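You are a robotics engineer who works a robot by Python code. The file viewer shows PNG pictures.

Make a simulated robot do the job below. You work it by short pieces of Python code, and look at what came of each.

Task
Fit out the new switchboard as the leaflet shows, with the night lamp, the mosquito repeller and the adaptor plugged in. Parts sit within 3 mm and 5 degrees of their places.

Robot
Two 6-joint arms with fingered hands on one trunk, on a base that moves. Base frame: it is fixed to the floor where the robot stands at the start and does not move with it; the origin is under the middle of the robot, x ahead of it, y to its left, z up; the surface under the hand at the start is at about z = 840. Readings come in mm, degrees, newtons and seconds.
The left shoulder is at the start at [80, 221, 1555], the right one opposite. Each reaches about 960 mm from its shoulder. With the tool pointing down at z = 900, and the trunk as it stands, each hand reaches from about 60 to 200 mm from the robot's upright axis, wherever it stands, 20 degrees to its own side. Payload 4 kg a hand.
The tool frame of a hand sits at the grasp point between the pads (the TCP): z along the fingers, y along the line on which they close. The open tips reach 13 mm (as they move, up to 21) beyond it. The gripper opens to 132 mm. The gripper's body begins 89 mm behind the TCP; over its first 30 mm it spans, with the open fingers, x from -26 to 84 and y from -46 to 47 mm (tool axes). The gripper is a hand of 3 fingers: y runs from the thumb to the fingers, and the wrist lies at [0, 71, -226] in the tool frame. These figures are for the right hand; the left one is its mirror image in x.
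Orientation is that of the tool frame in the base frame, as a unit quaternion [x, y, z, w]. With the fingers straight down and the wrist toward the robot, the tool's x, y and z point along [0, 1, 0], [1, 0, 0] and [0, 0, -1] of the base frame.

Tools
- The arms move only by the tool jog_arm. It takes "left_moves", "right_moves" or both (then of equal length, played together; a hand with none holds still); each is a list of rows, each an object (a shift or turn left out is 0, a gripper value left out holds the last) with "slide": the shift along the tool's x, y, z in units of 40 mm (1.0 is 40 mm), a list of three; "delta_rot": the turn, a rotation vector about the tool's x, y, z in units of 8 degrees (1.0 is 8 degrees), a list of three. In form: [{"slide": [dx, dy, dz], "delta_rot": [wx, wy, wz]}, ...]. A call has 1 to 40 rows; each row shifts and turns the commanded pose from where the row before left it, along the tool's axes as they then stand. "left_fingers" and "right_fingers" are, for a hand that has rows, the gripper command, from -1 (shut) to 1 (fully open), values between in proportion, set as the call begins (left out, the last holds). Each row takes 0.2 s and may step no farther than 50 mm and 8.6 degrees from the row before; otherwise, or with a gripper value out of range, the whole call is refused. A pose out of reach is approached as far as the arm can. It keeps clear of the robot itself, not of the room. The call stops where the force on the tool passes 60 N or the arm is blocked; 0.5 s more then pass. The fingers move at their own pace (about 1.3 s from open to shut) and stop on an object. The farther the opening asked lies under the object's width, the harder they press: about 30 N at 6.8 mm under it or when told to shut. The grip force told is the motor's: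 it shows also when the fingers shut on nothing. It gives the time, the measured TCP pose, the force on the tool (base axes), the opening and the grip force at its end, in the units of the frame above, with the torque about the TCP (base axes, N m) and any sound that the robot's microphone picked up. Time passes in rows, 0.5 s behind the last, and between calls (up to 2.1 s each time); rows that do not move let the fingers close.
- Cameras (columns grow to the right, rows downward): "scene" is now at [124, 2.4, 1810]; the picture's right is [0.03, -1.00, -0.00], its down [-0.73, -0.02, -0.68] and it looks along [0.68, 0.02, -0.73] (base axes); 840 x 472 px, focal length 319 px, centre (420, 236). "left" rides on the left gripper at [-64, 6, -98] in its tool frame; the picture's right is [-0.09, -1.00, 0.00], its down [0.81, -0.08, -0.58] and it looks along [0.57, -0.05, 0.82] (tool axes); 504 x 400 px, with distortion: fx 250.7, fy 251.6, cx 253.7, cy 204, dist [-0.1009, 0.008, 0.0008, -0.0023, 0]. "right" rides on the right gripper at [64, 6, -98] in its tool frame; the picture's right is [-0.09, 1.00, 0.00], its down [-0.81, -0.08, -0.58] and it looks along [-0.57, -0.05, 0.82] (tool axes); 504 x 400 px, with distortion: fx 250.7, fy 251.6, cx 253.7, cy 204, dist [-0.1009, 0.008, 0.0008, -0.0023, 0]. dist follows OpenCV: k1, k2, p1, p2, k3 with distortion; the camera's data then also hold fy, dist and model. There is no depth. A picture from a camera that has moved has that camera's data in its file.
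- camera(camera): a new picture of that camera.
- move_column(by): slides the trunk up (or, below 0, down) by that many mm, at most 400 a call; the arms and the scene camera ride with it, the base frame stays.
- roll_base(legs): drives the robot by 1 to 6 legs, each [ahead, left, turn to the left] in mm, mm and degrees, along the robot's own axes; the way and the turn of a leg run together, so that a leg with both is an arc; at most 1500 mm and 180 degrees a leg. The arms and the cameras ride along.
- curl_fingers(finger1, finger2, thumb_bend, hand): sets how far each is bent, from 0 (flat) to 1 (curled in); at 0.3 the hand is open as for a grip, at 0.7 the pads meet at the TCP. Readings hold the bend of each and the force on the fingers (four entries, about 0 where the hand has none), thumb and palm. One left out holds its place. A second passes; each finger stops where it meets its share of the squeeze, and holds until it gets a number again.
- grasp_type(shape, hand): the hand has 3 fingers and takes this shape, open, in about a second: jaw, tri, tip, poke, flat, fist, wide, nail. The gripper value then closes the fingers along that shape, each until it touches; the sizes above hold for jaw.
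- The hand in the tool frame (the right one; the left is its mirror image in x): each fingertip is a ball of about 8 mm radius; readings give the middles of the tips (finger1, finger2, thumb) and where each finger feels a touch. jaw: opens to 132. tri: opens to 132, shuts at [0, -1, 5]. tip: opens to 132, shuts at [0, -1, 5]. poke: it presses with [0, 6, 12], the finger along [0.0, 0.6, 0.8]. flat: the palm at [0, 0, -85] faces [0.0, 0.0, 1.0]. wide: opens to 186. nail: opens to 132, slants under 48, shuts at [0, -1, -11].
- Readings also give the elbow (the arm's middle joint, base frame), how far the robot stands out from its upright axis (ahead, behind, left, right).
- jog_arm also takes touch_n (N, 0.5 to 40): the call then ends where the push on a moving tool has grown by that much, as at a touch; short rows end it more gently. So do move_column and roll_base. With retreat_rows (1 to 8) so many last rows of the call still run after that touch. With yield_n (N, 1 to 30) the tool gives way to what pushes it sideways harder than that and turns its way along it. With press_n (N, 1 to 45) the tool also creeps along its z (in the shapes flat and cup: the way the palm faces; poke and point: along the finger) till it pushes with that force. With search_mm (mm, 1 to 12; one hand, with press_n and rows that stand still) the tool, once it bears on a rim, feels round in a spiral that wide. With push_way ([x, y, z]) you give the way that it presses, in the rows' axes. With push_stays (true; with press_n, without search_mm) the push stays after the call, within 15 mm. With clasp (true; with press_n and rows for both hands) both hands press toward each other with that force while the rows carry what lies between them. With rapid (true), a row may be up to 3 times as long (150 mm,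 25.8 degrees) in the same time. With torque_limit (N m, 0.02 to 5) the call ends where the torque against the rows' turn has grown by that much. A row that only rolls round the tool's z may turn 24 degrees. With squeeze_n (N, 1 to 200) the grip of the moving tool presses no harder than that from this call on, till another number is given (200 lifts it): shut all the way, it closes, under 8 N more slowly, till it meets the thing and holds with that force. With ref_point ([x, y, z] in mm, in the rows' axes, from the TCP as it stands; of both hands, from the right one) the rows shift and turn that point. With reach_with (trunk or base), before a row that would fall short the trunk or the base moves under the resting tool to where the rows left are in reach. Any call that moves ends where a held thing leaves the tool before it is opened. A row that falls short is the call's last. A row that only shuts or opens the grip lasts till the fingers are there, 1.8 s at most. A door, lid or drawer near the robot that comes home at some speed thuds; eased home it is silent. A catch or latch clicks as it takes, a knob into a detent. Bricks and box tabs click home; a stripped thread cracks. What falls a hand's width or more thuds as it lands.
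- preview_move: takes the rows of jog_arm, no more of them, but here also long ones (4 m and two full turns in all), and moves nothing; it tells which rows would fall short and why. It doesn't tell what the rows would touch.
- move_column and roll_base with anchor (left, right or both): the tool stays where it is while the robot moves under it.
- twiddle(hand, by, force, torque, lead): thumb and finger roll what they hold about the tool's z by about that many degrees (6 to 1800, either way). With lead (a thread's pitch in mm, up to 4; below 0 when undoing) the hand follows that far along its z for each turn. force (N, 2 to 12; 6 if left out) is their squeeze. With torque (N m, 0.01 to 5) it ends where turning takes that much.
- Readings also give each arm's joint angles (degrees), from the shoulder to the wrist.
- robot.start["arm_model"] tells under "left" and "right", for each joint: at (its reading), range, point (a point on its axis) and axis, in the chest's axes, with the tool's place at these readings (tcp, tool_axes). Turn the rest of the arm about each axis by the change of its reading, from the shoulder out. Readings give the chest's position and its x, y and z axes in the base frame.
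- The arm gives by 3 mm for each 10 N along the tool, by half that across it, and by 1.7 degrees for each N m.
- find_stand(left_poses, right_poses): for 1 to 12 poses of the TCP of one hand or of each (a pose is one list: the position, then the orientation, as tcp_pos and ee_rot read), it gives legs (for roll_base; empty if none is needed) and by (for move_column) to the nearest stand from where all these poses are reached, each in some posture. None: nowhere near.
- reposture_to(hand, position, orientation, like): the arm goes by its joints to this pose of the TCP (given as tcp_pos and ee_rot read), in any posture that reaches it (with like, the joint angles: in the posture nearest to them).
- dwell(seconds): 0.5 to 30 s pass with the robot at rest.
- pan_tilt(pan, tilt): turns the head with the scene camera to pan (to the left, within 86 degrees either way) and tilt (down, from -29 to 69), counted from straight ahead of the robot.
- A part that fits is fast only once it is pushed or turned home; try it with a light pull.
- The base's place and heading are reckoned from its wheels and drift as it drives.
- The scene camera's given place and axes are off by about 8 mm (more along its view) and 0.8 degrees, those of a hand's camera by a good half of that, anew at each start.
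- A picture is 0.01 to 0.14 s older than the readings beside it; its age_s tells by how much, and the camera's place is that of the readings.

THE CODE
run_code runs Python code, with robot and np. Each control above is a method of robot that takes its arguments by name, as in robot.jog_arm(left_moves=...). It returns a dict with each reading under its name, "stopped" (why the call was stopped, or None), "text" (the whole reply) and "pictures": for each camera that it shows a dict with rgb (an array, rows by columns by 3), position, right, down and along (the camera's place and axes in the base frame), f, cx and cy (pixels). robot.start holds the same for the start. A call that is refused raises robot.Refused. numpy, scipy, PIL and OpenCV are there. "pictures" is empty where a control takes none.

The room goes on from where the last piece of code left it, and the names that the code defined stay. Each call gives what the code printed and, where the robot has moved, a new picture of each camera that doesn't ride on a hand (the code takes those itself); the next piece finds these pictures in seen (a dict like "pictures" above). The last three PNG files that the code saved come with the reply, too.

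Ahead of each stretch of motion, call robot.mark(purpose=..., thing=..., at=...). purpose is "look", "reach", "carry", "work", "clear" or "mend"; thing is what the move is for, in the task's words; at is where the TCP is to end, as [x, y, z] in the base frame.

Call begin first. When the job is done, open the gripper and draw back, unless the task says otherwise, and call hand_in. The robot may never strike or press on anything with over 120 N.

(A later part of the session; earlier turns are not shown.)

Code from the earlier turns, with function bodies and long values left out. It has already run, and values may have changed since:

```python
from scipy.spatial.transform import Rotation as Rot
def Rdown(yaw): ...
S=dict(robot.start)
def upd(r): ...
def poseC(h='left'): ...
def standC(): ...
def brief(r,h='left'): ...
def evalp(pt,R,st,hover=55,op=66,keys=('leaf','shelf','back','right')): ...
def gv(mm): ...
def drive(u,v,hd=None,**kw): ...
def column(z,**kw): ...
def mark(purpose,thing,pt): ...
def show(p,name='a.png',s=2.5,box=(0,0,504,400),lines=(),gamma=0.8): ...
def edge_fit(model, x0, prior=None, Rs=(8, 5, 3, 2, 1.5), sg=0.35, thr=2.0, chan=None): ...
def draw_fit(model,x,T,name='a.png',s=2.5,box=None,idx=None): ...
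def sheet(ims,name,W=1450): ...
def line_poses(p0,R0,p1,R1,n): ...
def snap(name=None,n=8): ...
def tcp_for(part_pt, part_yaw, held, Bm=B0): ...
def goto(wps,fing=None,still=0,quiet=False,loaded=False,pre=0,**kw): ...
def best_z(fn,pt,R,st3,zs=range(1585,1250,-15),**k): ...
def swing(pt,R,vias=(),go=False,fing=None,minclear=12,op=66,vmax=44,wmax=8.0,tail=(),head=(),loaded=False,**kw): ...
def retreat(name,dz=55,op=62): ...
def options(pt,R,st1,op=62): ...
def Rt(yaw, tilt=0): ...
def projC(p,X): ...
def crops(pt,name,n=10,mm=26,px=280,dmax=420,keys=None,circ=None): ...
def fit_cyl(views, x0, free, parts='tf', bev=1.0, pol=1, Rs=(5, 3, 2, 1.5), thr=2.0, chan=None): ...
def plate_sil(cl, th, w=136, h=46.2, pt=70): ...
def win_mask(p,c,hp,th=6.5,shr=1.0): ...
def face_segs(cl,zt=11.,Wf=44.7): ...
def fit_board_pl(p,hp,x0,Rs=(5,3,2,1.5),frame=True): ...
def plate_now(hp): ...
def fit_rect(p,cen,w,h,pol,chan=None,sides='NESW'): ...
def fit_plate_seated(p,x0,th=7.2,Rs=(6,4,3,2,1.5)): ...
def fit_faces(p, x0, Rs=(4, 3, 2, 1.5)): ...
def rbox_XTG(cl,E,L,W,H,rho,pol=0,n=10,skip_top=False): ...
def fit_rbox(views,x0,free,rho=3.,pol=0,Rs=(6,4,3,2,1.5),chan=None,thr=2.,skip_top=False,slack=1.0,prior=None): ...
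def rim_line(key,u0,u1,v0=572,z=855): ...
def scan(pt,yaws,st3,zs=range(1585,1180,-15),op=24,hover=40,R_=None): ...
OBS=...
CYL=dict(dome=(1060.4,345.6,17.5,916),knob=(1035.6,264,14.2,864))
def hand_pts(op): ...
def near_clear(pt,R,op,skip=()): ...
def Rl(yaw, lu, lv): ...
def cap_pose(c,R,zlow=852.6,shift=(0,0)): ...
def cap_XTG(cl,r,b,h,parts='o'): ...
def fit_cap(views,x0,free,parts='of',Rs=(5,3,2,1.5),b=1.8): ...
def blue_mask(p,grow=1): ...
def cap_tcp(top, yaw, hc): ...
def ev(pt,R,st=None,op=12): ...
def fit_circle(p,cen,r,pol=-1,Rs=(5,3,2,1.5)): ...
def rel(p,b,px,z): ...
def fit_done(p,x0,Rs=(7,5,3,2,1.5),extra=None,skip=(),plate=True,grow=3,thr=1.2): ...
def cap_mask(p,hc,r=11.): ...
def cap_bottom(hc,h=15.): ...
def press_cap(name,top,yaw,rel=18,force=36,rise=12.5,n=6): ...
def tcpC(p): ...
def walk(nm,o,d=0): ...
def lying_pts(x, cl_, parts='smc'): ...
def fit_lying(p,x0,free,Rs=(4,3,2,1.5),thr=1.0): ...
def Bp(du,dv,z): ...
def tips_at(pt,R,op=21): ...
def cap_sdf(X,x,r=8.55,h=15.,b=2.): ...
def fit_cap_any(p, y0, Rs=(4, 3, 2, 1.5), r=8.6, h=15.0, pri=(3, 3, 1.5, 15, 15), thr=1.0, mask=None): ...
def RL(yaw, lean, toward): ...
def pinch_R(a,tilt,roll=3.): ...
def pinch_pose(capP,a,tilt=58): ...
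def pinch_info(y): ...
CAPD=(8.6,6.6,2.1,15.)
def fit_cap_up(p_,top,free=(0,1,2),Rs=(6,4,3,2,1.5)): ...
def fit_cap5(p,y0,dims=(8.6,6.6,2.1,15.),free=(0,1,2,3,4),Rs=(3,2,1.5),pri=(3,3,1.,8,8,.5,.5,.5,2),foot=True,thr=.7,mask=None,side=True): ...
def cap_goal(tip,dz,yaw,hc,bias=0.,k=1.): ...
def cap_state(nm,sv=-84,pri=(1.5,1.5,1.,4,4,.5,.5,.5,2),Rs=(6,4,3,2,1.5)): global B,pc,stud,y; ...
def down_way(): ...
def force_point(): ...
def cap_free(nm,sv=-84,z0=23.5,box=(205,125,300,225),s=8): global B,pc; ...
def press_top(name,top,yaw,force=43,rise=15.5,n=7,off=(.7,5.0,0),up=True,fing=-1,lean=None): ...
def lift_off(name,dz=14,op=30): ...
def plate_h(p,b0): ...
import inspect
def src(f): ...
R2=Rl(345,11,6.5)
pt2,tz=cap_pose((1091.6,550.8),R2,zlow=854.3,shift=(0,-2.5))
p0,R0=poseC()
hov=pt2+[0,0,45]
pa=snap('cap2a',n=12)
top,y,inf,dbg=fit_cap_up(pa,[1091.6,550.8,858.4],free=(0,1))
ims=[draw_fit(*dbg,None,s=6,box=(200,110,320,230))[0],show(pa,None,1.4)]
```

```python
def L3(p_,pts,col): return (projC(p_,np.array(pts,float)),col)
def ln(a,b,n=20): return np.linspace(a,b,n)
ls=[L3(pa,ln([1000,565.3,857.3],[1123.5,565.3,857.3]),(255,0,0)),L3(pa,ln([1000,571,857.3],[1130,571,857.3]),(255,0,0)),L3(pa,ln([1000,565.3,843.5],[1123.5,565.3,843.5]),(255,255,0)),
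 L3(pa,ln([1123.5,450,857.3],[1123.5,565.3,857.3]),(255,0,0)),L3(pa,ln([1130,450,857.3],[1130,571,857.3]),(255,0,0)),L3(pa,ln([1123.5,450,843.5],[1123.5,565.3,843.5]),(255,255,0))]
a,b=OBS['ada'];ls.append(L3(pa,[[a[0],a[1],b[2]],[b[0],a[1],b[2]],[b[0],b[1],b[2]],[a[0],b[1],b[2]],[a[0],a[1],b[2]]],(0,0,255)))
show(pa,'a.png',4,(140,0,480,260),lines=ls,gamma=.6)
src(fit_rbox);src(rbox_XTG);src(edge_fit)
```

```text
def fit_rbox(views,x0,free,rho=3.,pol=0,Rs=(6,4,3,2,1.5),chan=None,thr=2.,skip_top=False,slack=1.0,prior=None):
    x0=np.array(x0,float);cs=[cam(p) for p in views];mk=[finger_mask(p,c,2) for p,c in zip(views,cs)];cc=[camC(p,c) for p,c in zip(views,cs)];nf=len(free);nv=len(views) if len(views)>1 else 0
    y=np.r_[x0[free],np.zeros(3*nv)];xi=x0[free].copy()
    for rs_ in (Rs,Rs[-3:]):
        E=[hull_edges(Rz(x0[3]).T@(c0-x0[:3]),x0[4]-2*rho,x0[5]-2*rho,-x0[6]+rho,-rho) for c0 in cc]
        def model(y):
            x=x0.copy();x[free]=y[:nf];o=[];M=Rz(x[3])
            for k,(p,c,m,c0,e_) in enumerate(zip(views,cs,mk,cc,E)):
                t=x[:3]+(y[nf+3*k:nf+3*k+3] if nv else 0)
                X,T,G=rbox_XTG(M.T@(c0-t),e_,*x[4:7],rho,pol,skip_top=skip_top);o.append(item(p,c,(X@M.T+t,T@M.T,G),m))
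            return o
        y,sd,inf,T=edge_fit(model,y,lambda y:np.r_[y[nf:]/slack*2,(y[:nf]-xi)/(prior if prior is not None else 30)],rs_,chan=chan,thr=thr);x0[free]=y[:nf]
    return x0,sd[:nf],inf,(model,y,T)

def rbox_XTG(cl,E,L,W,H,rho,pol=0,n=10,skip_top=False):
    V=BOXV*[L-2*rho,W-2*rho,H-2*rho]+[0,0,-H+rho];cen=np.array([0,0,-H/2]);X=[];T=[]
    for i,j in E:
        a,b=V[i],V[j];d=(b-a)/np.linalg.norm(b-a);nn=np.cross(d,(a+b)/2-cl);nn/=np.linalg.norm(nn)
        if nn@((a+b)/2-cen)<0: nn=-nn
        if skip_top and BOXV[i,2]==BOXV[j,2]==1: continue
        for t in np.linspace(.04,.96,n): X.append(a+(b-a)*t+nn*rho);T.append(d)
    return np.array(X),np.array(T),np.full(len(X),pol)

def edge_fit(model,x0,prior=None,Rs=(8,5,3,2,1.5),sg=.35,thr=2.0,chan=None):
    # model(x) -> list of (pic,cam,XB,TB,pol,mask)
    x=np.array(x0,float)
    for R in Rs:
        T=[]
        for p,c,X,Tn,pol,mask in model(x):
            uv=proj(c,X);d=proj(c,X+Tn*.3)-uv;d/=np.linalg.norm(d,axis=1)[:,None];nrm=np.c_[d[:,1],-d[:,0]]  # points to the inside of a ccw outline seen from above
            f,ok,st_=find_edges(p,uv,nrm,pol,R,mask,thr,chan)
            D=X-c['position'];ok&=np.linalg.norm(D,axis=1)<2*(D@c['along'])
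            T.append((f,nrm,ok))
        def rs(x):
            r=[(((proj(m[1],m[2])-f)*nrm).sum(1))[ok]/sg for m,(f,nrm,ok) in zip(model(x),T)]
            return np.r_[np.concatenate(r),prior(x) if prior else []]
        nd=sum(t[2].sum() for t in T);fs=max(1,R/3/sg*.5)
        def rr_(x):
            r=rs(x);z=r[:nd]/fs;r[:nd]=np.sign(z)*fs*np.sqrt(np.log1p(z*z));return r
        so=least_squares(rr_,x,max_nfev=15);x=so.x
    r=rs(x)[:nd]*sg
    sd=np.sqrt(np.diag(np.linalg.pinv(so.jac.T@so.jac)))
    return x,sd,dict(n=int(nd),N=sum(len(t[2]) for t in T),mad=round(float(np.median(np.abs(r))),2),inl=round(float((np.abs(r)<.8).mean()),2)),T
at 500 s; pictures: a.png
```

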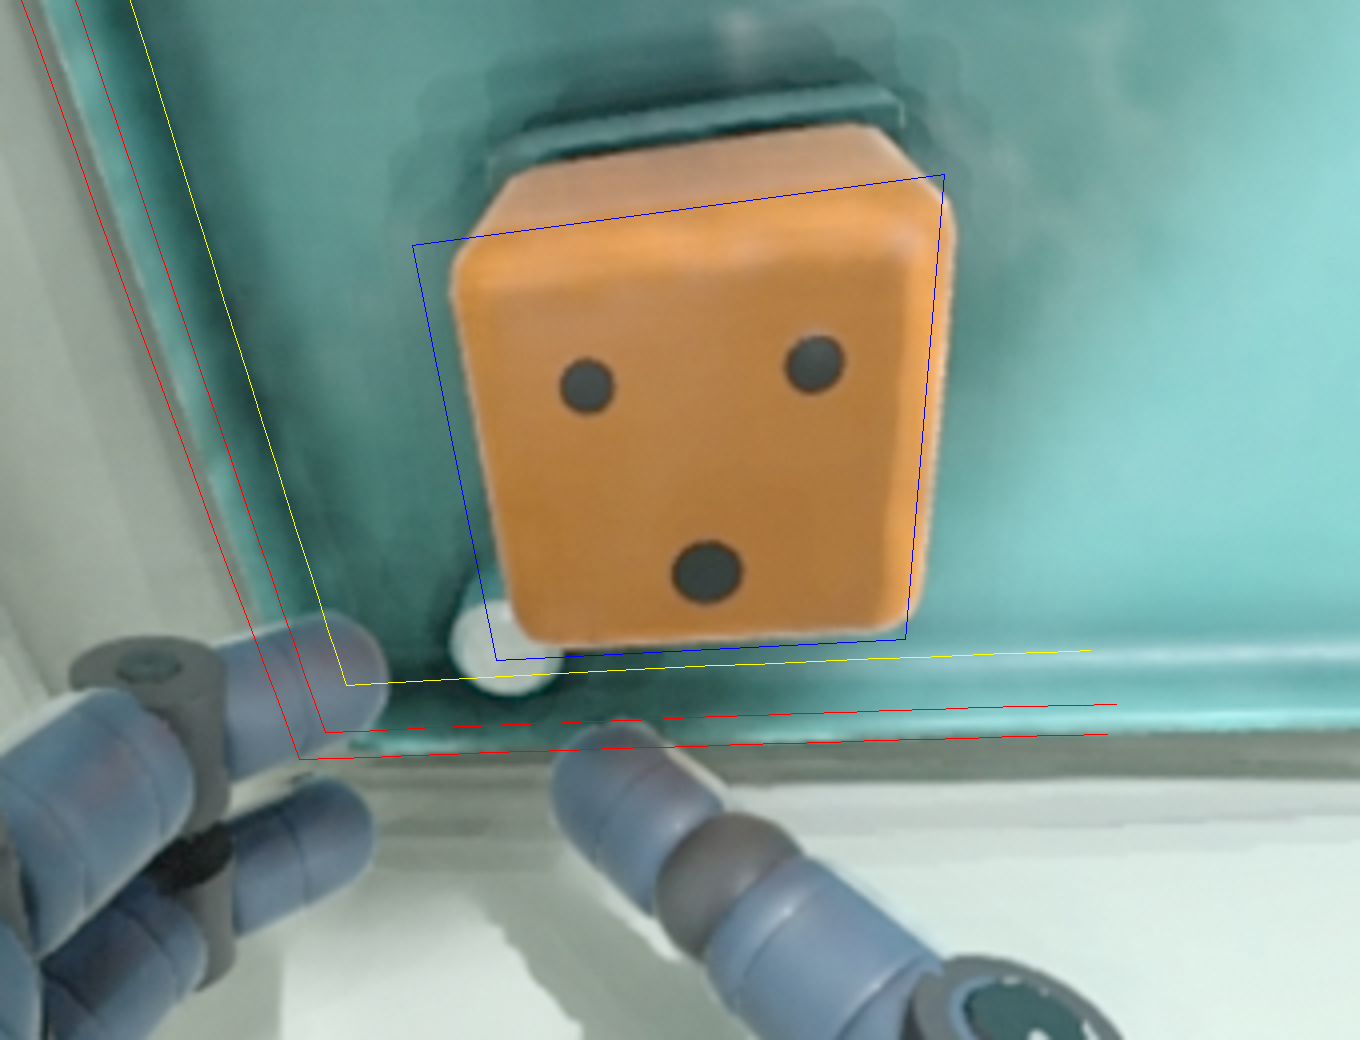

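```python
pt2,tz=cap_pose((1089.9,551.6),R2,zlow=854.3,shift=(0,-2.5));print(pt2,tz,{k:round(v,1) for k,v in near_clear(pt2,R2,20.5).items() if v<20})
tips=np.array(S['left_fingertips']);print(tips,(tips@R2.T+pt2).round(1))
c_t=R2.T@(np.array([1089.9,551.6,858.3])-pt2);print('cap top in tool',c_t)
for t in tips@R2.T+pt2: print('gap to the cap',np.hypot(*(t[:2]-[1089.9,551.6]))-8.6-8)
mark('reach','second cap',pt2)
r=goto([(pt2+[0,0,16],R2,2),(pt2+[0,0,9],None,1)],touch_n=3)
pa=snap('cap2b',n=12)
top,y,inf,dbg=fit_cap_up(pa,[1089.9,551.6,858.3],free=(0,1));print(top,y,inf,poseC()[0]-pt2)
ims=[draw_fit(*dbg,None,s=6,box=(200,110,320,230))[0],show(pa,None,1.4)];sheet(ims,'a.png')
```

```text
[1086.53  549.27  859.96] [855.15 858.94 854.3 ] {'ada': 15.5, 'adaH': 11.0, 'rimN': 1.1, 'rimE': 6.5, 'floor': 1.8, 'backW': 15.9}
[[-11.8  18.6   5.1]
 [ 11.7  18.1   4.8]
 [ -0.8 -20.5   3.6]] [[1102.3  533.6  856. ]
 [1107.5  556.2  859.9]
 [1067.5  554.4  853.2]]
cap top in tool [2.79 2.32 2.52]
gap to the cap 5.291666314817098
gap to the cap 1.5902245380584805
gap to the cap 5.946205348504103
t 501.8 stop None pC [1087.16  549.58  868.2 ] q [45.1, 59.8, 0.0, 37.5, -32.5, -95.4, -77.9] F [-0.6, 0.5, 0.7] T [-0.02, 0.0, 0.0] open 20.5 grip 0.1 stand [ 782.2  -341.89   17.69 1251.8 ]
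[1090.65  551.53  858.44] [ 0.61  2.07 10.59  8.85 -9.12  8.6   6.6   2.1  15.  ] {'n': 40, 'N': 98, 'mad': 0.42, 'inl': 0.7} [0.   1.03 8.39]
at 502 s; pictures: scene, a.png
```

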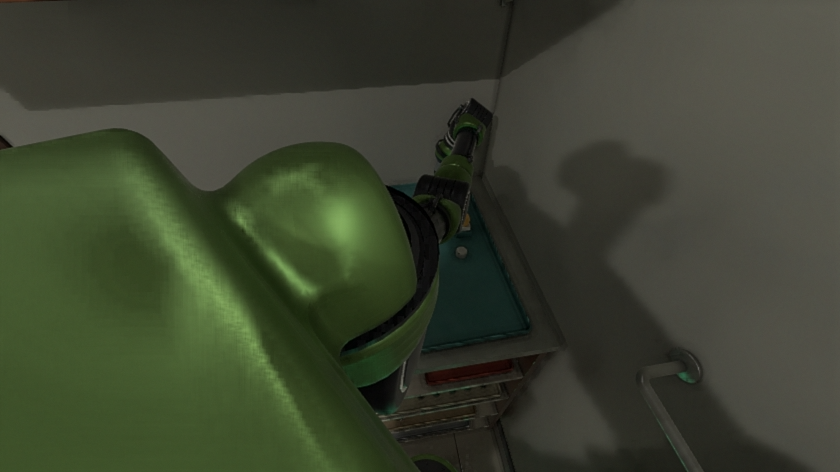

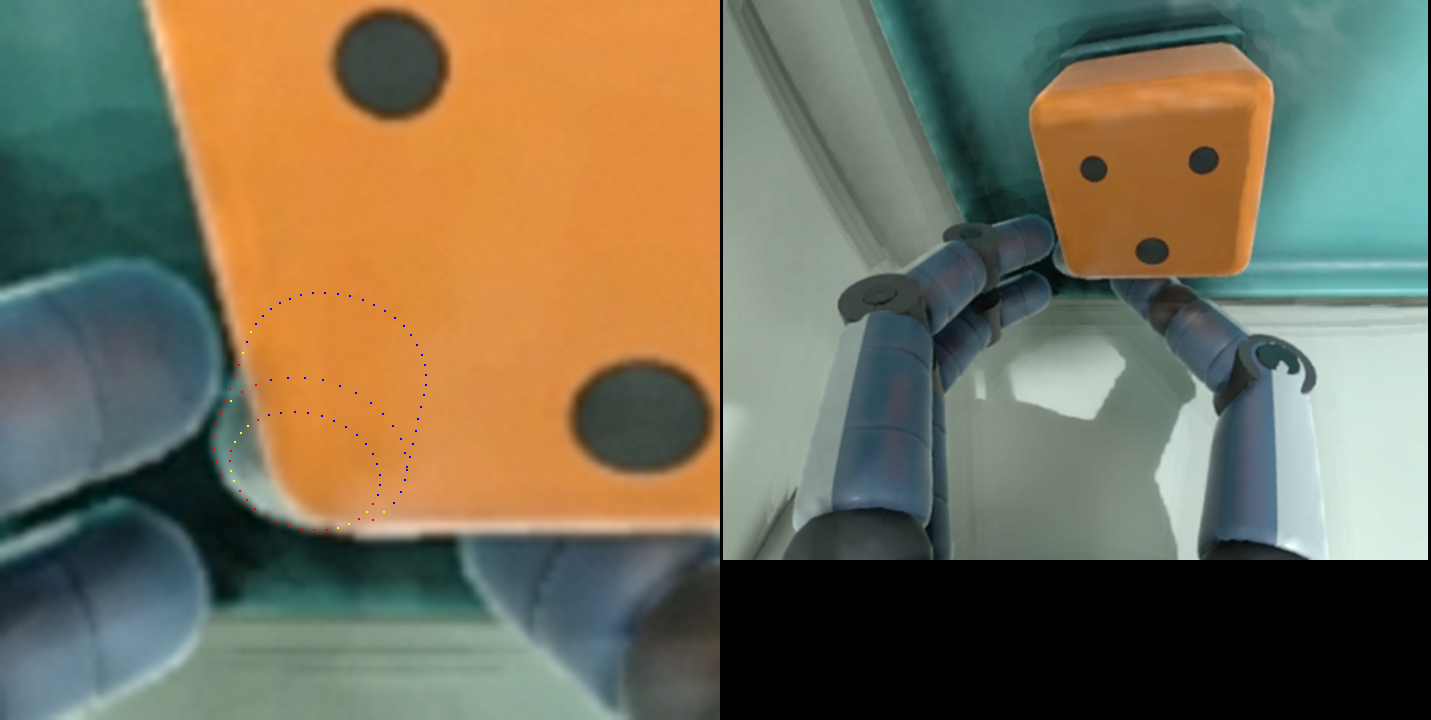

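```python
pt2,tz=cap_pose((1090.3,551.5),R2,zlow=854.3,shift=(0,-2.5))
r=goto([(pt2+[0,0,4],R2,1),(pt2+[0,0,-2.5],None,3)],touch_n=3)
p,R=poseC();print(p-pt2,(np.array(S['left_fingertips'])@R.T+p).round(1).tolist(),S['left_finger forces'],{k:v for k,v in S.items() if 'touch' in k})
```

```text
t 503.3 stop stopped in row 4 (left hand): the force on the tool changed by as much as was asked; the commanded pose now lies on the row's line, as far along as the tool got pC [1088.75  548.74  862.3 ] q [45.0, 59.8, 0.0, 36.4, -32.5, -94.5, -77.1] F [-0.9, 1.2, 1.8] T [0.02, 0.05, 0.02] open 20.5 grip 0.0 stand [ 782.2  -341.89   17.69 1251.8 ]
  >> stopped in row 4 (left hand): the force on the tool changed by as much as was asked; the commanded pose now lies on the row's line, as far along as the tool got
[ 1.82 -0.42  2.34] [[1104.6, 533.1, 858.2], [1109.7, 555.7, 862.2], [1071.4, 554.1, 856.0]] [0.1, 0.0, 0.0, 0.1, 1.9, 0.0] {'left_touch': [None, None, [-4.4, -21.2, 14.1]]}
at 503 s; pictures: scene
```

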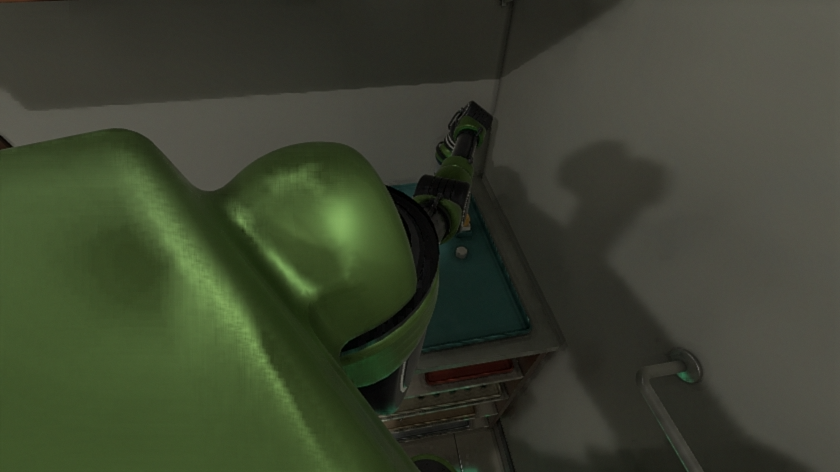

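```python
mark('reach','second cap',poseC()[0]-[0,0,1.5])
r=upd(robot.jog_arm(left_moves=[dict(slide=[0,0,0])]*3,left_fingers=gv(14.5),squeeze_n=6,press_n=2.5));brief(r)
p,R=poseC();print(p-pt2,(np.array(S['left_fingertips'])@R.T+p).round(1).tolist(),S['left_fingertips'],S['left_finger forces'],S['left_touch'])
pa=snap('cap2c',n=12);print(poseC()[0]-pt2)
show(pa,'a.png',7,(190,120,330,240),gamma=.6)
```

```text
t 505.5 stop None pC [1087.59  548.08  859.3 ] q [45.2, 59.5, 0.0, 36.8, -32.1, -94.4, -77.2] F [-0.7, 0.1, 2.1] T [0.02, 0.02, -0.06] open 12.6 grip 1.6 stand [ 782.2  -341.89   17.69 1251.8 ]
[ 0.66 -1.09 -0.66] [[1096.6, 534.2, 855.7], [1105.4, 556.1, 858.2], [1075.2, 552.3, 854.3]] [[-11.7, 11.7, 3.7], [11.8, 14.6, 5.4], [0.3, -13.7, 3.0]] [0.0, 0.9, 0.1, 0.0, 2.6, 0.0] [None, [8.0, 8.6, 7.8], [-3.9, -11.0, 10.8]]
[-0.68  0.54  1.22]
at 506 s; pictures: scene, a.png
```

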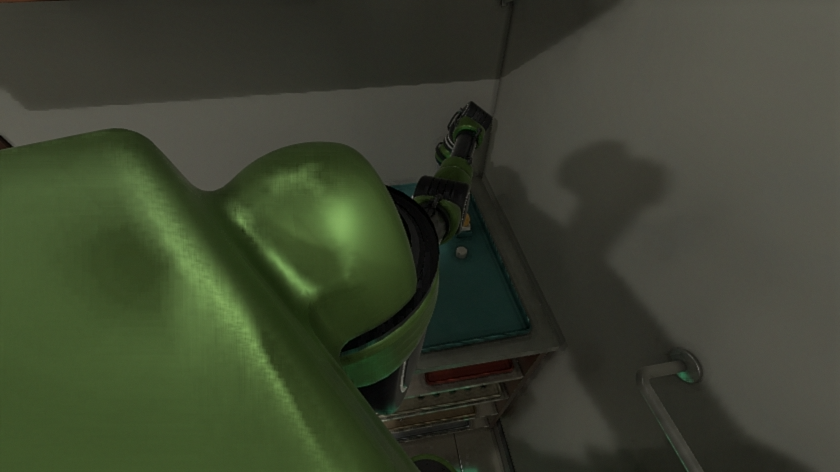

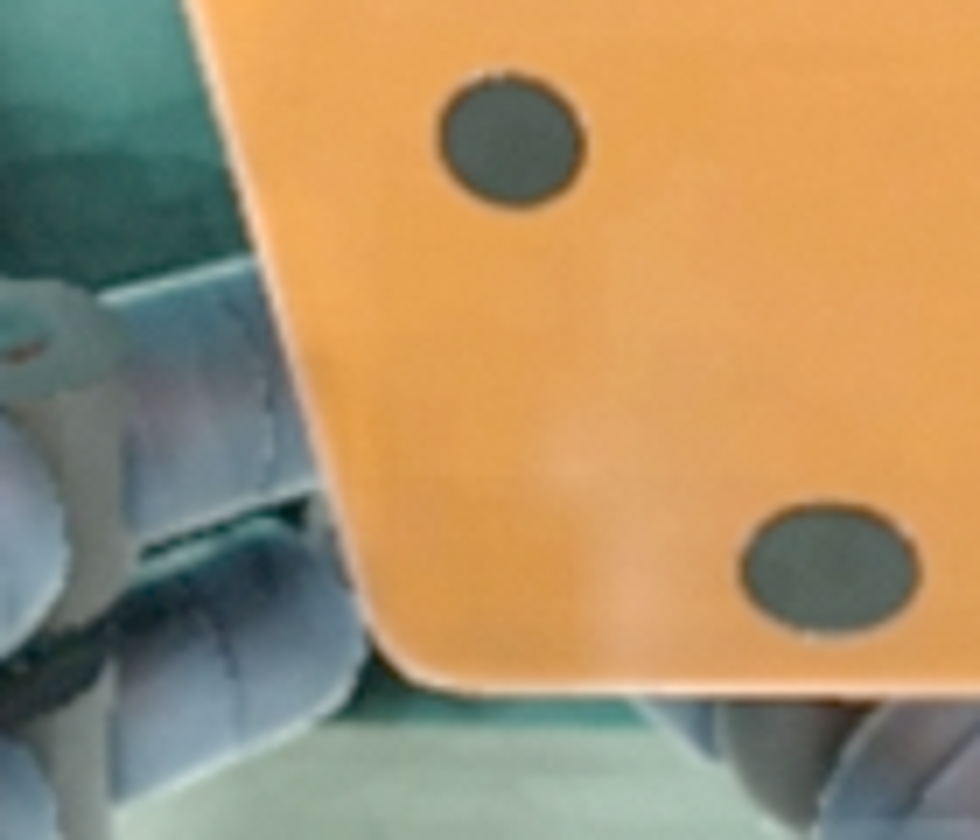

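```python
r=upd(robot.jog_arm(left_moves=[dict(slide=[0,0,0])]*4,left_fingers=-1,squeeze_n=12,press_n=1.5));brief(r)
p,R=poseC();print(p-pt2,(np.array(S['left_fingertips'])@R.T+p).round(1).tolist(),S['left_fingertips'],S['left_finger forces'],S['left_touch'])
pa=snap('cap2d',n=12);print(poseC()[0]-pt2)
show(pa,'a.png',7,(190,120,330,240),gamma=.6)
```

```text
t 506.6 stop None pC [1087.32  548.37  859.1 ] q [45.2, 59.6, 0.0, 36.6, -32.0, -94.3, -77.2] F [-0.5, -0.3, 0.9] T [0.0, -0.02, 0.01] open 10.5 grip 8.1 stand [ 782.27 -341.96   17.69 1251.8 ]
[ 0.39 -0.79 -0.86] [[1094.7, 535.1, 855.1], [1103.8, 557.4, 858.2], [1076.5, 552.0, 854.0]] [[-11.6, 9.9, 3.8], [12.4, 13.2, 5.1], [0.1, -12.1, 3.3]] [2.4, 4.8, 0.1, 0.0, 5.7, 0.1] [[-5.5, 7.1, 3.7], [6.4, 9.5, 5.9], [1.4, -4.8, 4.3]]
[-0.38  0.4   1.51]
at 507 s; pictures: scene, a.png
```

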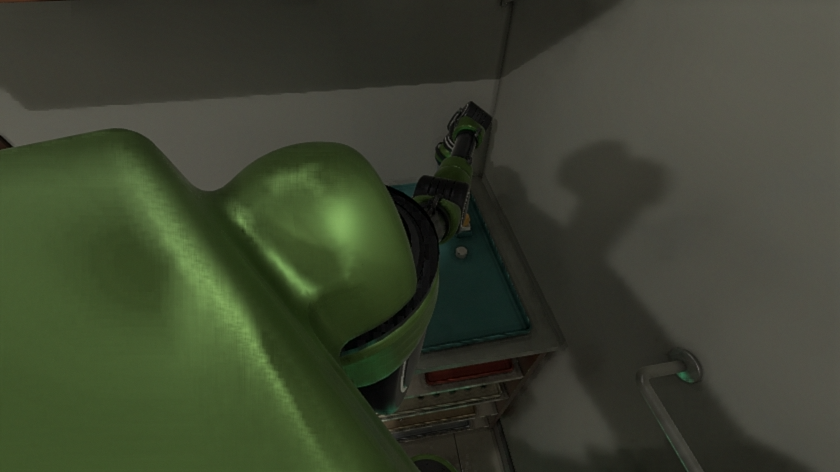

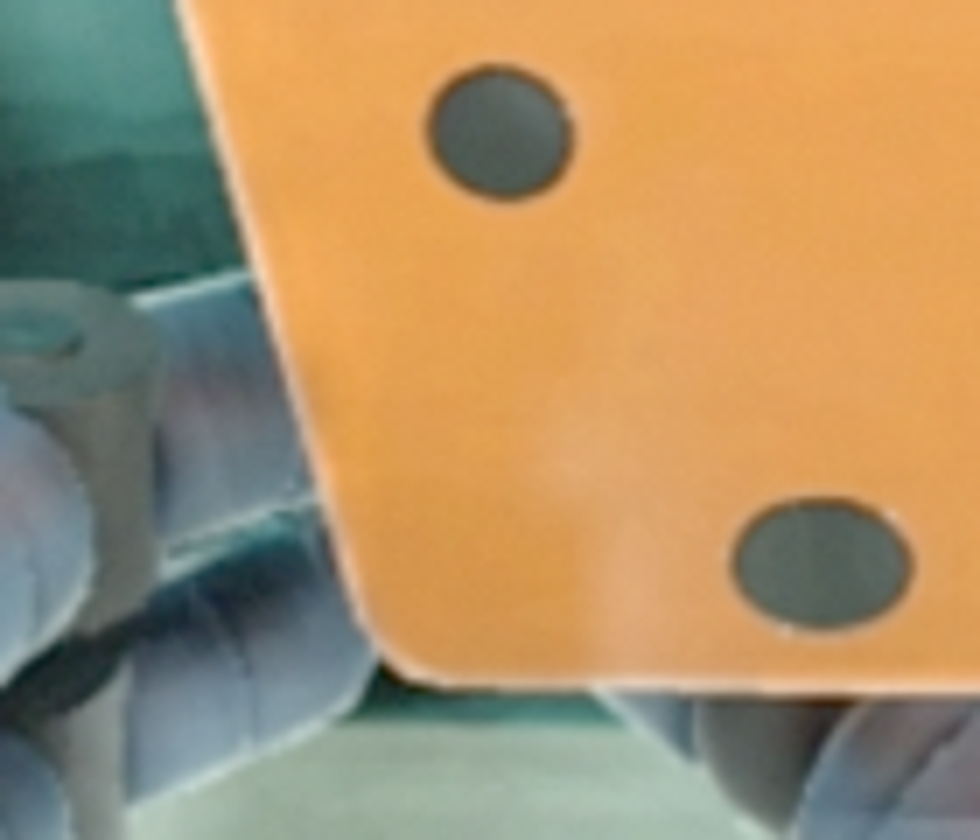

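```python
p,R=poseC();mark('carry','second cap',Bp(0,84,25))
r=goto([(p+[0,0,4],None,1),(p+[0,-.5,12],None,1),(p+[-1,-1,32],None,1),(p+[-5,-3,60],None,1)],loaded=True)
print(S['left_fingertips'],S['left_finger forces'],S['left_touch'])
pa=snap('cap2e',n=12)
hc2,sd,inf,dbg=fit_cap5(pa,[1,2,1,6,-6],dims=CAPD,pri=(3,3,1.5,8,8,.5,.5,.5,2),Rs=(5,3,2,1.5));print(hc2,sd,inf)
sheet([draw_fit(*dbg,None,s=7,box=(205,125,300,225))[0],show(pa,None,7,(205,125,300,225))],'a.png')
```

```text
cmd offset [ 1.18 -1.19 -1.47]
t 508.0 stop None pC [1080.96  544.8   920.2 ] q [45.5, 59.4, 0.0, 47.2, -32.9, -103.0, -83.1] F [-0.5, -0.1, -0.3] T [0.03, 0.02, 0.0] open 8.7 grip 8.5 stand [ 782.27 -341.96   17.69 1251.8 ]
[[-11.6, 9.9, 3.8], [11.5, 12.0, 5.3], [0.3, -11.3, 3.3]] [2.6, 3.3, 0.1, 0.1, 5.3, 0.0] [[-6.1, 6.9, 6.0], [6.7, 8.8, 6.9], [0.9, -5.8, 5.1]]
[  3.39   3.63   5.81  14.99 -17.62   8.6    6.6    2.1   15.  ] [0.32 0.09 0.51 0.59 0.58] {'n': 44, 'N': 98, 'mad': 0.16, 'inl': 0.91}
at 508 s; pictures: scene, a.png
```

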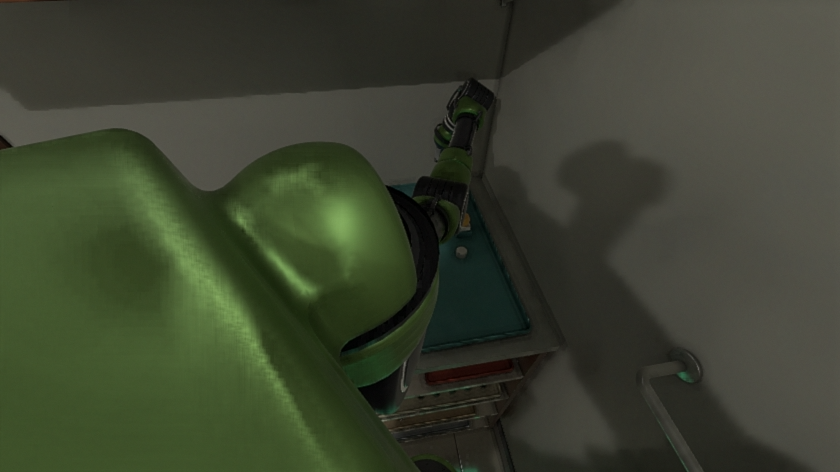

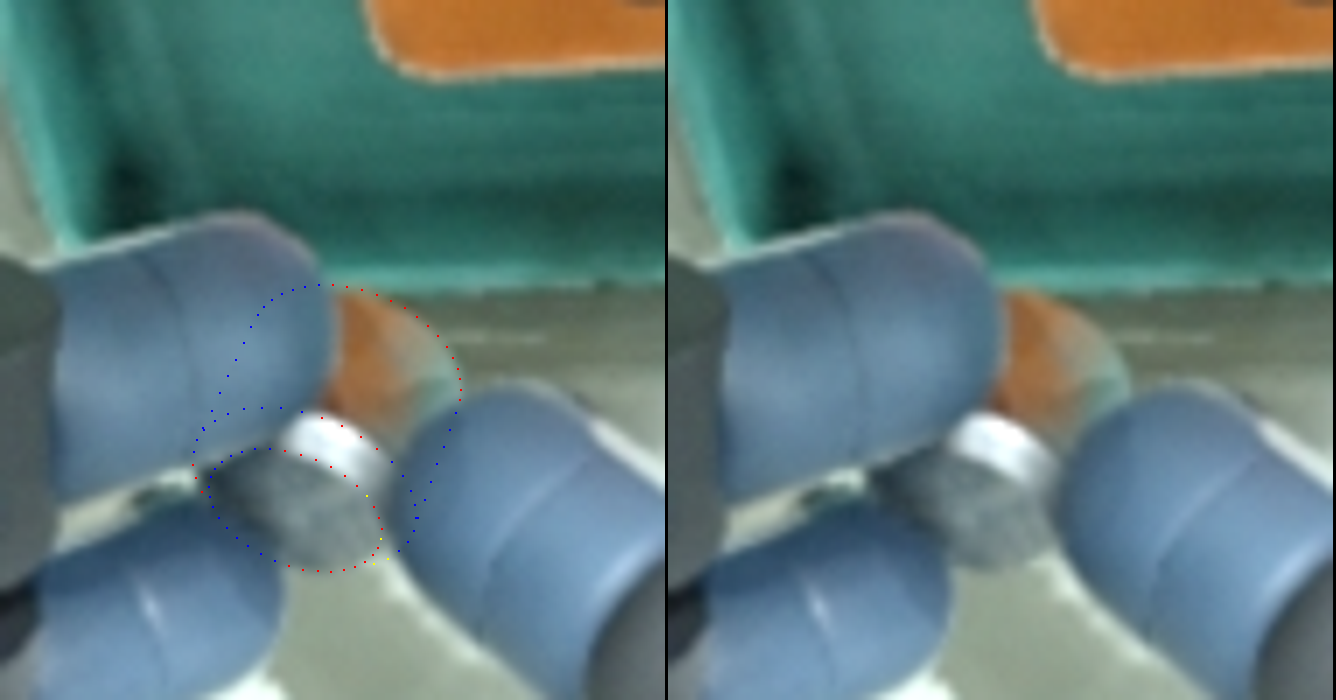

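```python
pb=snap('cap2f',n=12);hc2b,sd,inf,dbg=fit_cap5(pb,hc2,dims=CAPD,pri=(3,3,1.5,8,8,.5,.5,.5,2),Rs=(3,2,1.5));print(hc2b,inf)
st=standC()
for uv in [(1000,520),(1000,490),(990,470),(985,500),(975,520),(960,500)]:
    for yw in (345,335,325):
        print(uv,yw,ev([*uv,858.5],Rdown(yw)),ev([*uv,890],Rdown(yw))[1] if ev([*uv,890],Rdown(yw)) else None)
print(cap_bottom(hc2))
```

```text
[  3.74   3.6    6.34  14.97 -17.74   8.6    6.6    2.1   15.  ] {'n': 43, 'N': 98, 'mad': 0.18, 'inl': 0.91}
(1000, 520) 345 ([47.8, 54.3, 0.0, 45.3, -40.6, -103.5, -89.0], 11.5, {'leaf': 240, 'back': 31, 'shelf': 120, 'right': 56}) 8.2
(1000, 520) 335 ([47.7, 51.2, 0.0, 51.4, -40.6, -99.3, -98.4], 15.7, {'leaf': 236, 'back': 30, 'shelf': 120, 'right': 60}) 12.4
(1000, 520) 325 ([47.8, 48.4, 0.0, 56.7, -39.3, -94.9, -107.6], 20.1, {'leaf': 231, 'back': 28, 'shelf': 120, 'right': 66}) 16.8
(1000, 490) 345 ([46.7, 47.9, 0.0, 57.8, -41.8, -108.7, -92.2], 6.3, {'leaf': 236, 'back': 61, 'shelf': 120, 'right': 56}) 3.2
(1000, 490) 335 ([46.6, 45.4, 0.0, 62.4, -41.4, -104.0, -101.1], 11.0, {'leaf': 232, 'back': 60, 'shelf': 120, 'right': 60}) 7.9
(1000, 490) 325 ([46.7, 43.1, 0.0, 66.7, -39.9, -99.2, -109.8], 15.8, {'leaf': 228, 'back': 58, 'shelf': 120, 'right': 66}) 12.6
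(990, 470) 345 ([46.7, 43.5, 0.0, 65.9, -42.7, -111.5, -95.0], 3.5, {'leaf': 228, 'back': 81, 'shelf': 120, 'right': 66}) 0.5
(990, 470) 335 ([46.6, 41.3, 0.0, 70.0, -42.1, -106.6, -103.5], 8.4, {'leaf': 224, 'back': 80, 'shelf': 120, 'right': 70}) 5.4
(990, 470) 325 ([46.7, 39.3, 0.0, 73.7, -40.3, -101.7, -111.9], 13.3, {'leaf': 220, 'back': 78, 'shelf': 121, 'right': 76}) 10.2
(985, 500) 345 ([48.3, 48.5, 0.0, 56.6, -41.6, -107.3, -93.0], 7.7, {'leaf': 229, 'back': 51, 'shelf': 120, 'right': 71}) 4.6
(985, 500) 335 ([48.2, 46.0, 0.0, 61.4, -41.1, -102.6, -102.0], 12.4, {'leaf': 225, 'back': 50, 'shelf': 121, 'right': 75}) 9.3
(985, 500) 325 ([48.3, 43.6, 0.0, 65.7, -39.5, -97.9, -110.7], 17.1, {'leaf': 221, 'back': 48, 'shelf': 121, 'right': 81}) 13.9
(975, 520) 345 ([49.8, 51.8, 0.0, 50.3, -41.0, -104.0, -92.1], 11.0, {'leaf': 226, 'back': 31, 'shelf': 121, 'right': 81}) 7.7
(975, 520) 335 ([49.7, 48.9, 0.0, 55.7, -40.6, -99.6, -101.3], 15.4, {'leaf': 222, 'back': 30, 'shelf': 122, 'right': 85}) 12.2
(975, 520) 325 ([49.9, 46.4, 0.0, 60.5, -39.0, -95.1, -110.3], 19.9, {'leaf': 218, 'back': 28, 'shelf': 122, 'right': 91}) 16.7
(960, 500) 345 ([50.3, 46.4, 0.0, 60.4, -41.9, -107.3, -95.8], 7.7, {'leaf': 216, 'back': 51, 'shelf': 123, 'right': 96}) 4.7
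(960, 500) 335 ([50.3, 44.1, 0.0, 64.9, -41.1, -102.5, -104.6], 12.5, {'leaf': 212, 'back': 50, 'shelf': 124, 'right': 100}) 9.4
(960, 500) 325 ([50.4, 41.9, 0.0, 68.9, -39.1, -97.8, -113.2], 17.2, {'leaf': 208, 'back': 48, 'shelf': 125, 'right': 106}) 14.1
[-1.1  -0.19 19.6 ]
at 508 s; pictures: none, as the robot has not moved
```

```python
p,R=poseC();spot=np.array([985,512,843.6])
Mt=Rot.from_rotvec(np.radians([hc2[3],hc2[4],0])).as_matrix();print('cap lean in the world',np.degrees(R@Mt@[0,0,-1])[:2])
Rs_=Rl(345,13,9);print('lean at set-down',np.degrees(Rs_@Mt@[0,0,-1])[:2])
ps=spot-Rs_@cap_bottom(hc2);print(ps,ev(ps,Rs_),{k:round(v,1) for k,v in near_clear(ps,Rs_,10).items() if v<25})
print('upright',{k:round(v,1) for k,v in near_clear(np.r_[spot[:2]-Rdown(340)[:2,1]*2.6,858.5],Rdown(340),24).items() if v<25})
W=[(np.array([1050,537,927.]),R,2),(np.array([1010,522,922.]),Rs_,2),(ps+[3,2,36],None,2),(ps+[0,0,9],None,2)]
pp,RR=p,R
for p1,R1,n in W:
    R1=RR if R1 is None else R1
    for a,b in line_poses(pp,RR,p1,R1,n): print(a.round(0),ev(a,b)[1:],{k:round(v,1) for k,v in near_clear(a,b,10).items() if v<25},(a+b@cap_bottom(hc2)).round(0))
    pp,RR=p1,R1
```

```text
cap lean in the world [7.7  6.66]
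lean at set-down [6.02 4.13]
[981.05 509.95 862.72] ([52.1, 40.4, 0.0, 73.1, -31.6, -102.9, -90.6], 12.1, {'leaf': 198, 'back': 61, 'shelf': 124, 'right': 127}) {'ada': 16.0, 'adaH': 24.9, 'floor': 5.2}
upright {'ada': -0.8, 'adaH': 9.5, 'floor': 1.7}
[1065.  541.  924.] (11.2, {'leaf': 253, 'back': 24, 'shelf': 49, 'right': 36}) {'ada': 14.2, 'backW': 23.8} [1068.  543.  905.]
[1050.  537.  927.] (9.4, {'leaf': 245, 'back': 28, 'shelf': 46, 'right': 51}) {'ada': 17.1} [1053.  538.  908.]
[1030.  530.  924.] (8.2, {'leaf': 232, 'back': 39, 'shelf': 50, 'right': 74}) {'ada': 14.5} [1034.  531.  905.]
[1010.  522.  922.] (7.6, {'leaf': 219, 'back': 48, 'shelf': 58, 'right': 98}) {'ada': 19.3} [1014.  524.  903.]
[997. 517. 910.] (8.0, {'leaf': 211, 'back': 54, 'shelf': 73, 'right': 111}) {'ada': 21.2} [1001.  519.  891.]
[984. 512. 899.] (8.5, {'leaf': 203, 'back': 59, 'shelf': 89, 'right': 124}) {} [988. 514. 880.]
[983. 511. 885.] (9.8, {'leaf': 201, 'back': 60, 'shelf': 102, 'right': 125}) {'ada': 20.1} [986. 513. 866.]
[981. 510. 872.] (11.1, {'leaf': 199, 'back': 61, 'shelf': 115, 'right': 127}) {'ada': 18.2, 'floor': 14.2} [985. 512. 853.]
at 508 s; pictures: none, as the robot has not moved
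```

```python
spot=np.array([965,514,843.6]);ps=spot-Rs_@cap_bottom(hc2)
print('upright',{k:round(v,1) for k,v in near_clear(np.r_[spot[:2]-Rdown(340)[:2,1]*2.6,858.5],Rdown(340),24).items() if v<25},ev(ps,Rs_))
mark('mend','second cap',ps)
r=goto([(np.array([1050,537,927.]),None,2),(np.array([1005,522,922.]),Rs_,2),(ps+[6,2,34],None,2),(ps+[0,0,10],None,2)])
print(S['left_fingertips'],S['left_finger forces'],S['left_touch'])
pa=snap('cap2g',n=12)
hc2,sd,inf,dbg=fit_cap5(pa,hc2,dims=CAPD,pri=(3,3,1.5,8,8,.5,.5,.5,2),Rs=(5,3,2,1.5));print(hc2,sd,inf)
sheet([draw_fit(*dbg,None,s=7,box=(205,125,300,225))[0],show(pa,None,7,(205,125,300,225))],'a.png')
```

```text
upright {'ada': 17.3, 'floor': 1.7} ([54.0, 39.6, 0.0, 74.5, -31.2, -102.5, -92.5], 12.5, {'leaf': 189, 'back': 59, 'shelf': 132, 'right': 147})
t 510.2 stop None pC [961.8  511.89 873.2 ] q [54.6, 39.6, 0.0, 76.5, -31.5, -104.2, -94.0] F [-0.1, 0.1, -0.7] T [-0.01, -0.02, -0.01] open 9.2 grip 8.3 stand [ 782.27 -341.96   17.69 1251.8 ]
[[-11.6, 9.9, 3.8], [11.5, 12.0, 5.3], [0.3, -11.3, 3.3]] [3.0, 3.8, 0.0, 0.0, 6.0, 0.1] [[-6.3, 7.1, 5.2], [6.6, 8.9, 7.2], [0.8, -3.6, 4.7]]
[  4.33   3.26   6.75  14.63 -17.77   8.6    6.6    2.1   15.  ] [0.54 0.15 0.82 1.03 0.66] {'n': 31, 'N': 98, 'mad': 0.18, 'inl': 0.81}
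at 510 s; pictures: scene, a.png
```

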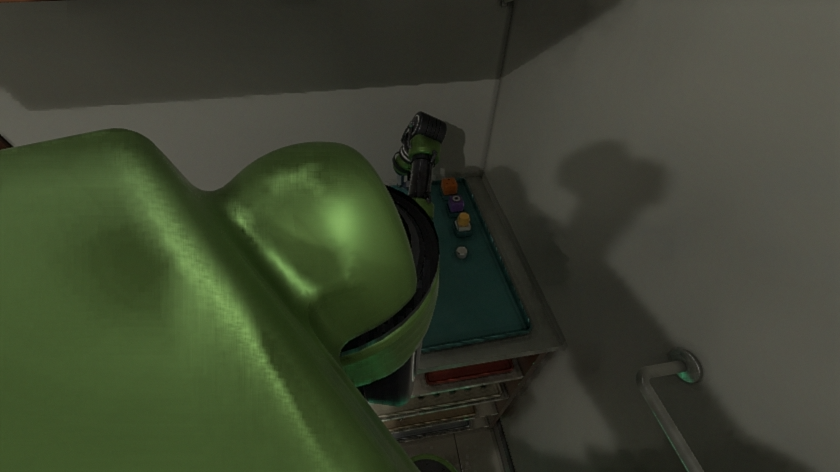

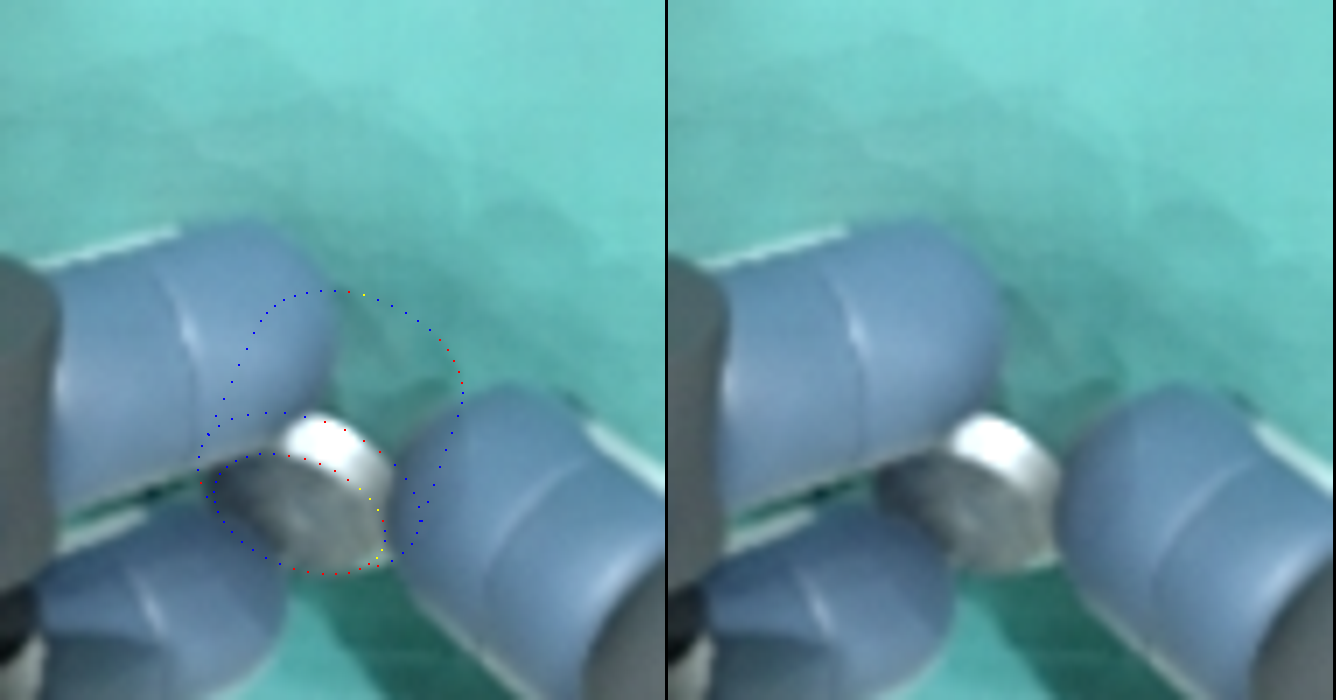

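```python
p,R=poseC()
r=goto([(np.r_[p[:2],ps[2]+4],None,1),(np.r_[p[:2],ps[2]-4],None,5)],touch_n=1.5)
p,R=poseC();print(p-ps,(np.array(S['left_fingertips'])@R.T+p).round(1).tolist(),S['left_finger forces'],S['left_touch'])
pa=snap('cap2h',n=12)
y,sd,inf,dbg=fit_cap5(pa,hc2,dims=CAPD,pri=(3,3,1.5,8,8,.5,.5,.5,2),Rs=(5,3,2,1.5));print(y,sd,inf);p,R=poseC();print(p+R@cap_bottom(y),S['left_wrist_force'])
sheet([draw_fit(*dbg,None,s=7,box=(205,125,300,225))[0],show(pa,None,7,(205,125,300,225))],'a.png')
```

```text
t 512.2 stop stopped in row 6 (left hand): the force on the tool changed by as much as was asked; the commanded pose now lies on the row's line, as far along as the tool got pC [963.14 513.81 862.3 ] q [54.5, 39.3, 0.0, 75.3, -31.4, -102.9, -93.0] F [-0.8, 0.3, 0.5] T [-0.01, -0.02, 0.02] open 8.7 grip 8.9 stand [ 782.27 -341.96   17.69 1251.8 ]
  >> stopped in row 6 (left hand): the force on the tool changed by as much as was asked; the commanded pose now lies on the row's line, as far along as the tool got
[ 2.1   1.87 -0.42] [[970.6, 499.8, 856.7], [977.4, 522.8, 861.4], [953.3, 517.7, 857.2]] [3.8, 4.6, 0.0, 0.1, 6.6, 0.0] [[-6.1, 6.7, 5.8], [6.8, 8.0, 7.6], [0.7, -4.6, 5.0]]
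[  3.58   3.42   5.67  14.46 -17.42   8.6    6.6    2.1   15.  ] [0.54 0.13 0.87 1.05 0.58] {'n': 36, 'N': 98, 'mad': 0.2, 'inl': 0.86}
[964.8  515.42 844.85] [-0.8, 0.3, 0.5]
at 512 s; pictures: scene, a.png
```

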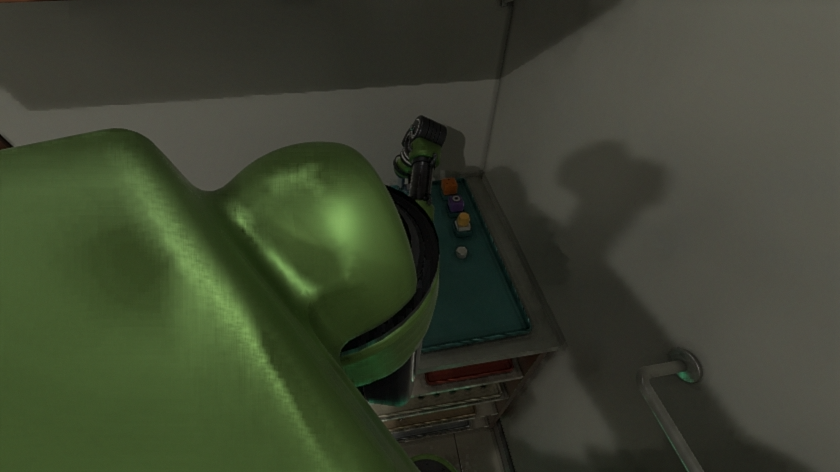

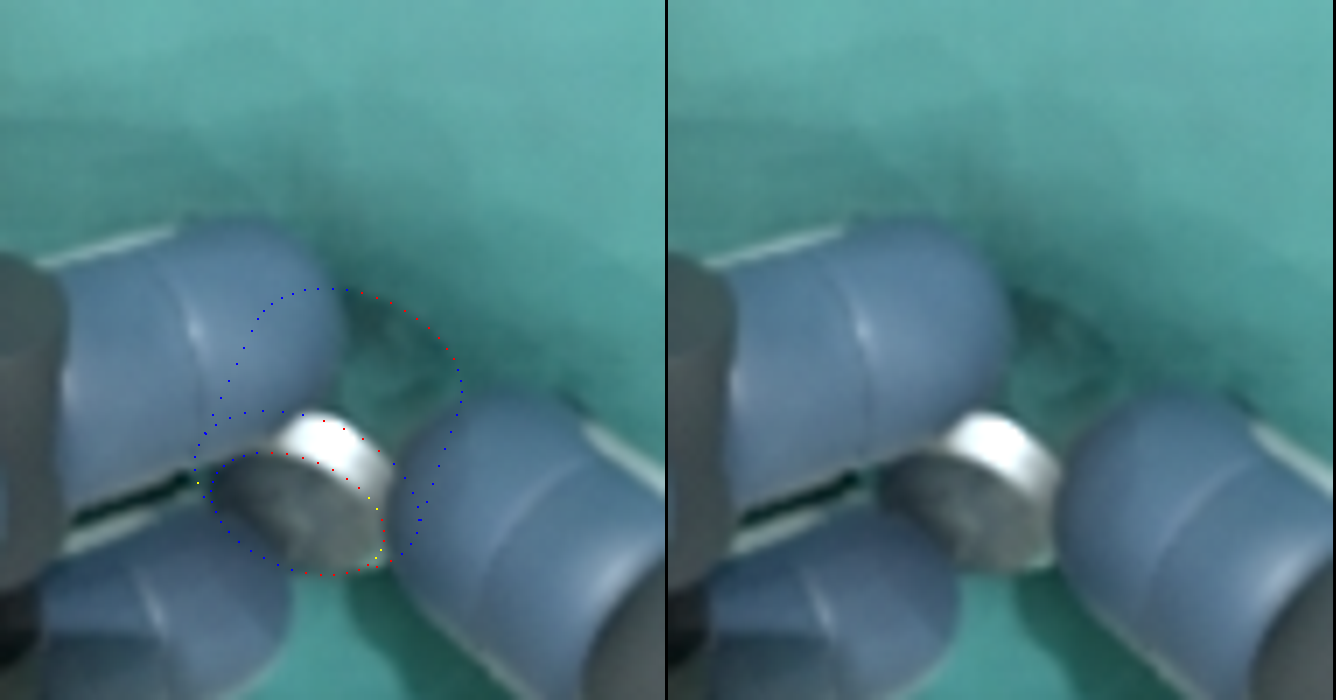

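```python
p,R=poseC();Ru=Rdown(340);cs=np.array([965.3,515.8])
pu=np.r_[cs-Ru[:2,1]*2.0,862.0];mark('mend','second cap',pu-[0,0,3.5])
r=goto([(p+[0,0,1.5],None,1),(pu+[0,0,1],Ru,3)],fing=gv(27),pre=2)
pa=snap('cap2i',n=12)
top,y,inf,dbg=fit_cap_up(pa,[*cs,858.6],free=(0,1));print(top,y,inf,poseC()[0]-pu)
sheet([draw_fit(*dbg,None,s=7,box=(205,125,300,225))[0],show(pa,None,7,(205,125,300,225))],'a.png')
```

```text
t 514.7 stop None pC [963.88 514.49 862.4 ] q [50.9, 47.5, 0.0, 59.2, -41.7, -103.5, -99.7] F [-0.5, 0.4, -0.8] T [-0.01, -0.01, -0.03] open 27.0 grip 0.2 stand [ 782.2  -341.89   17.69 1251.8 ]
[964.11 514.26 858.6 ] [-2.4   1.25  2.78 -0.32 -0.07  8.6   6.6   2.1  15.  ] {'n': 91, 'N': 98, 'mad': 0.18, 'inl': 0.91} [ 0.36  0.46 -0.61]
at 515 s; pictures: scene, a.png
```

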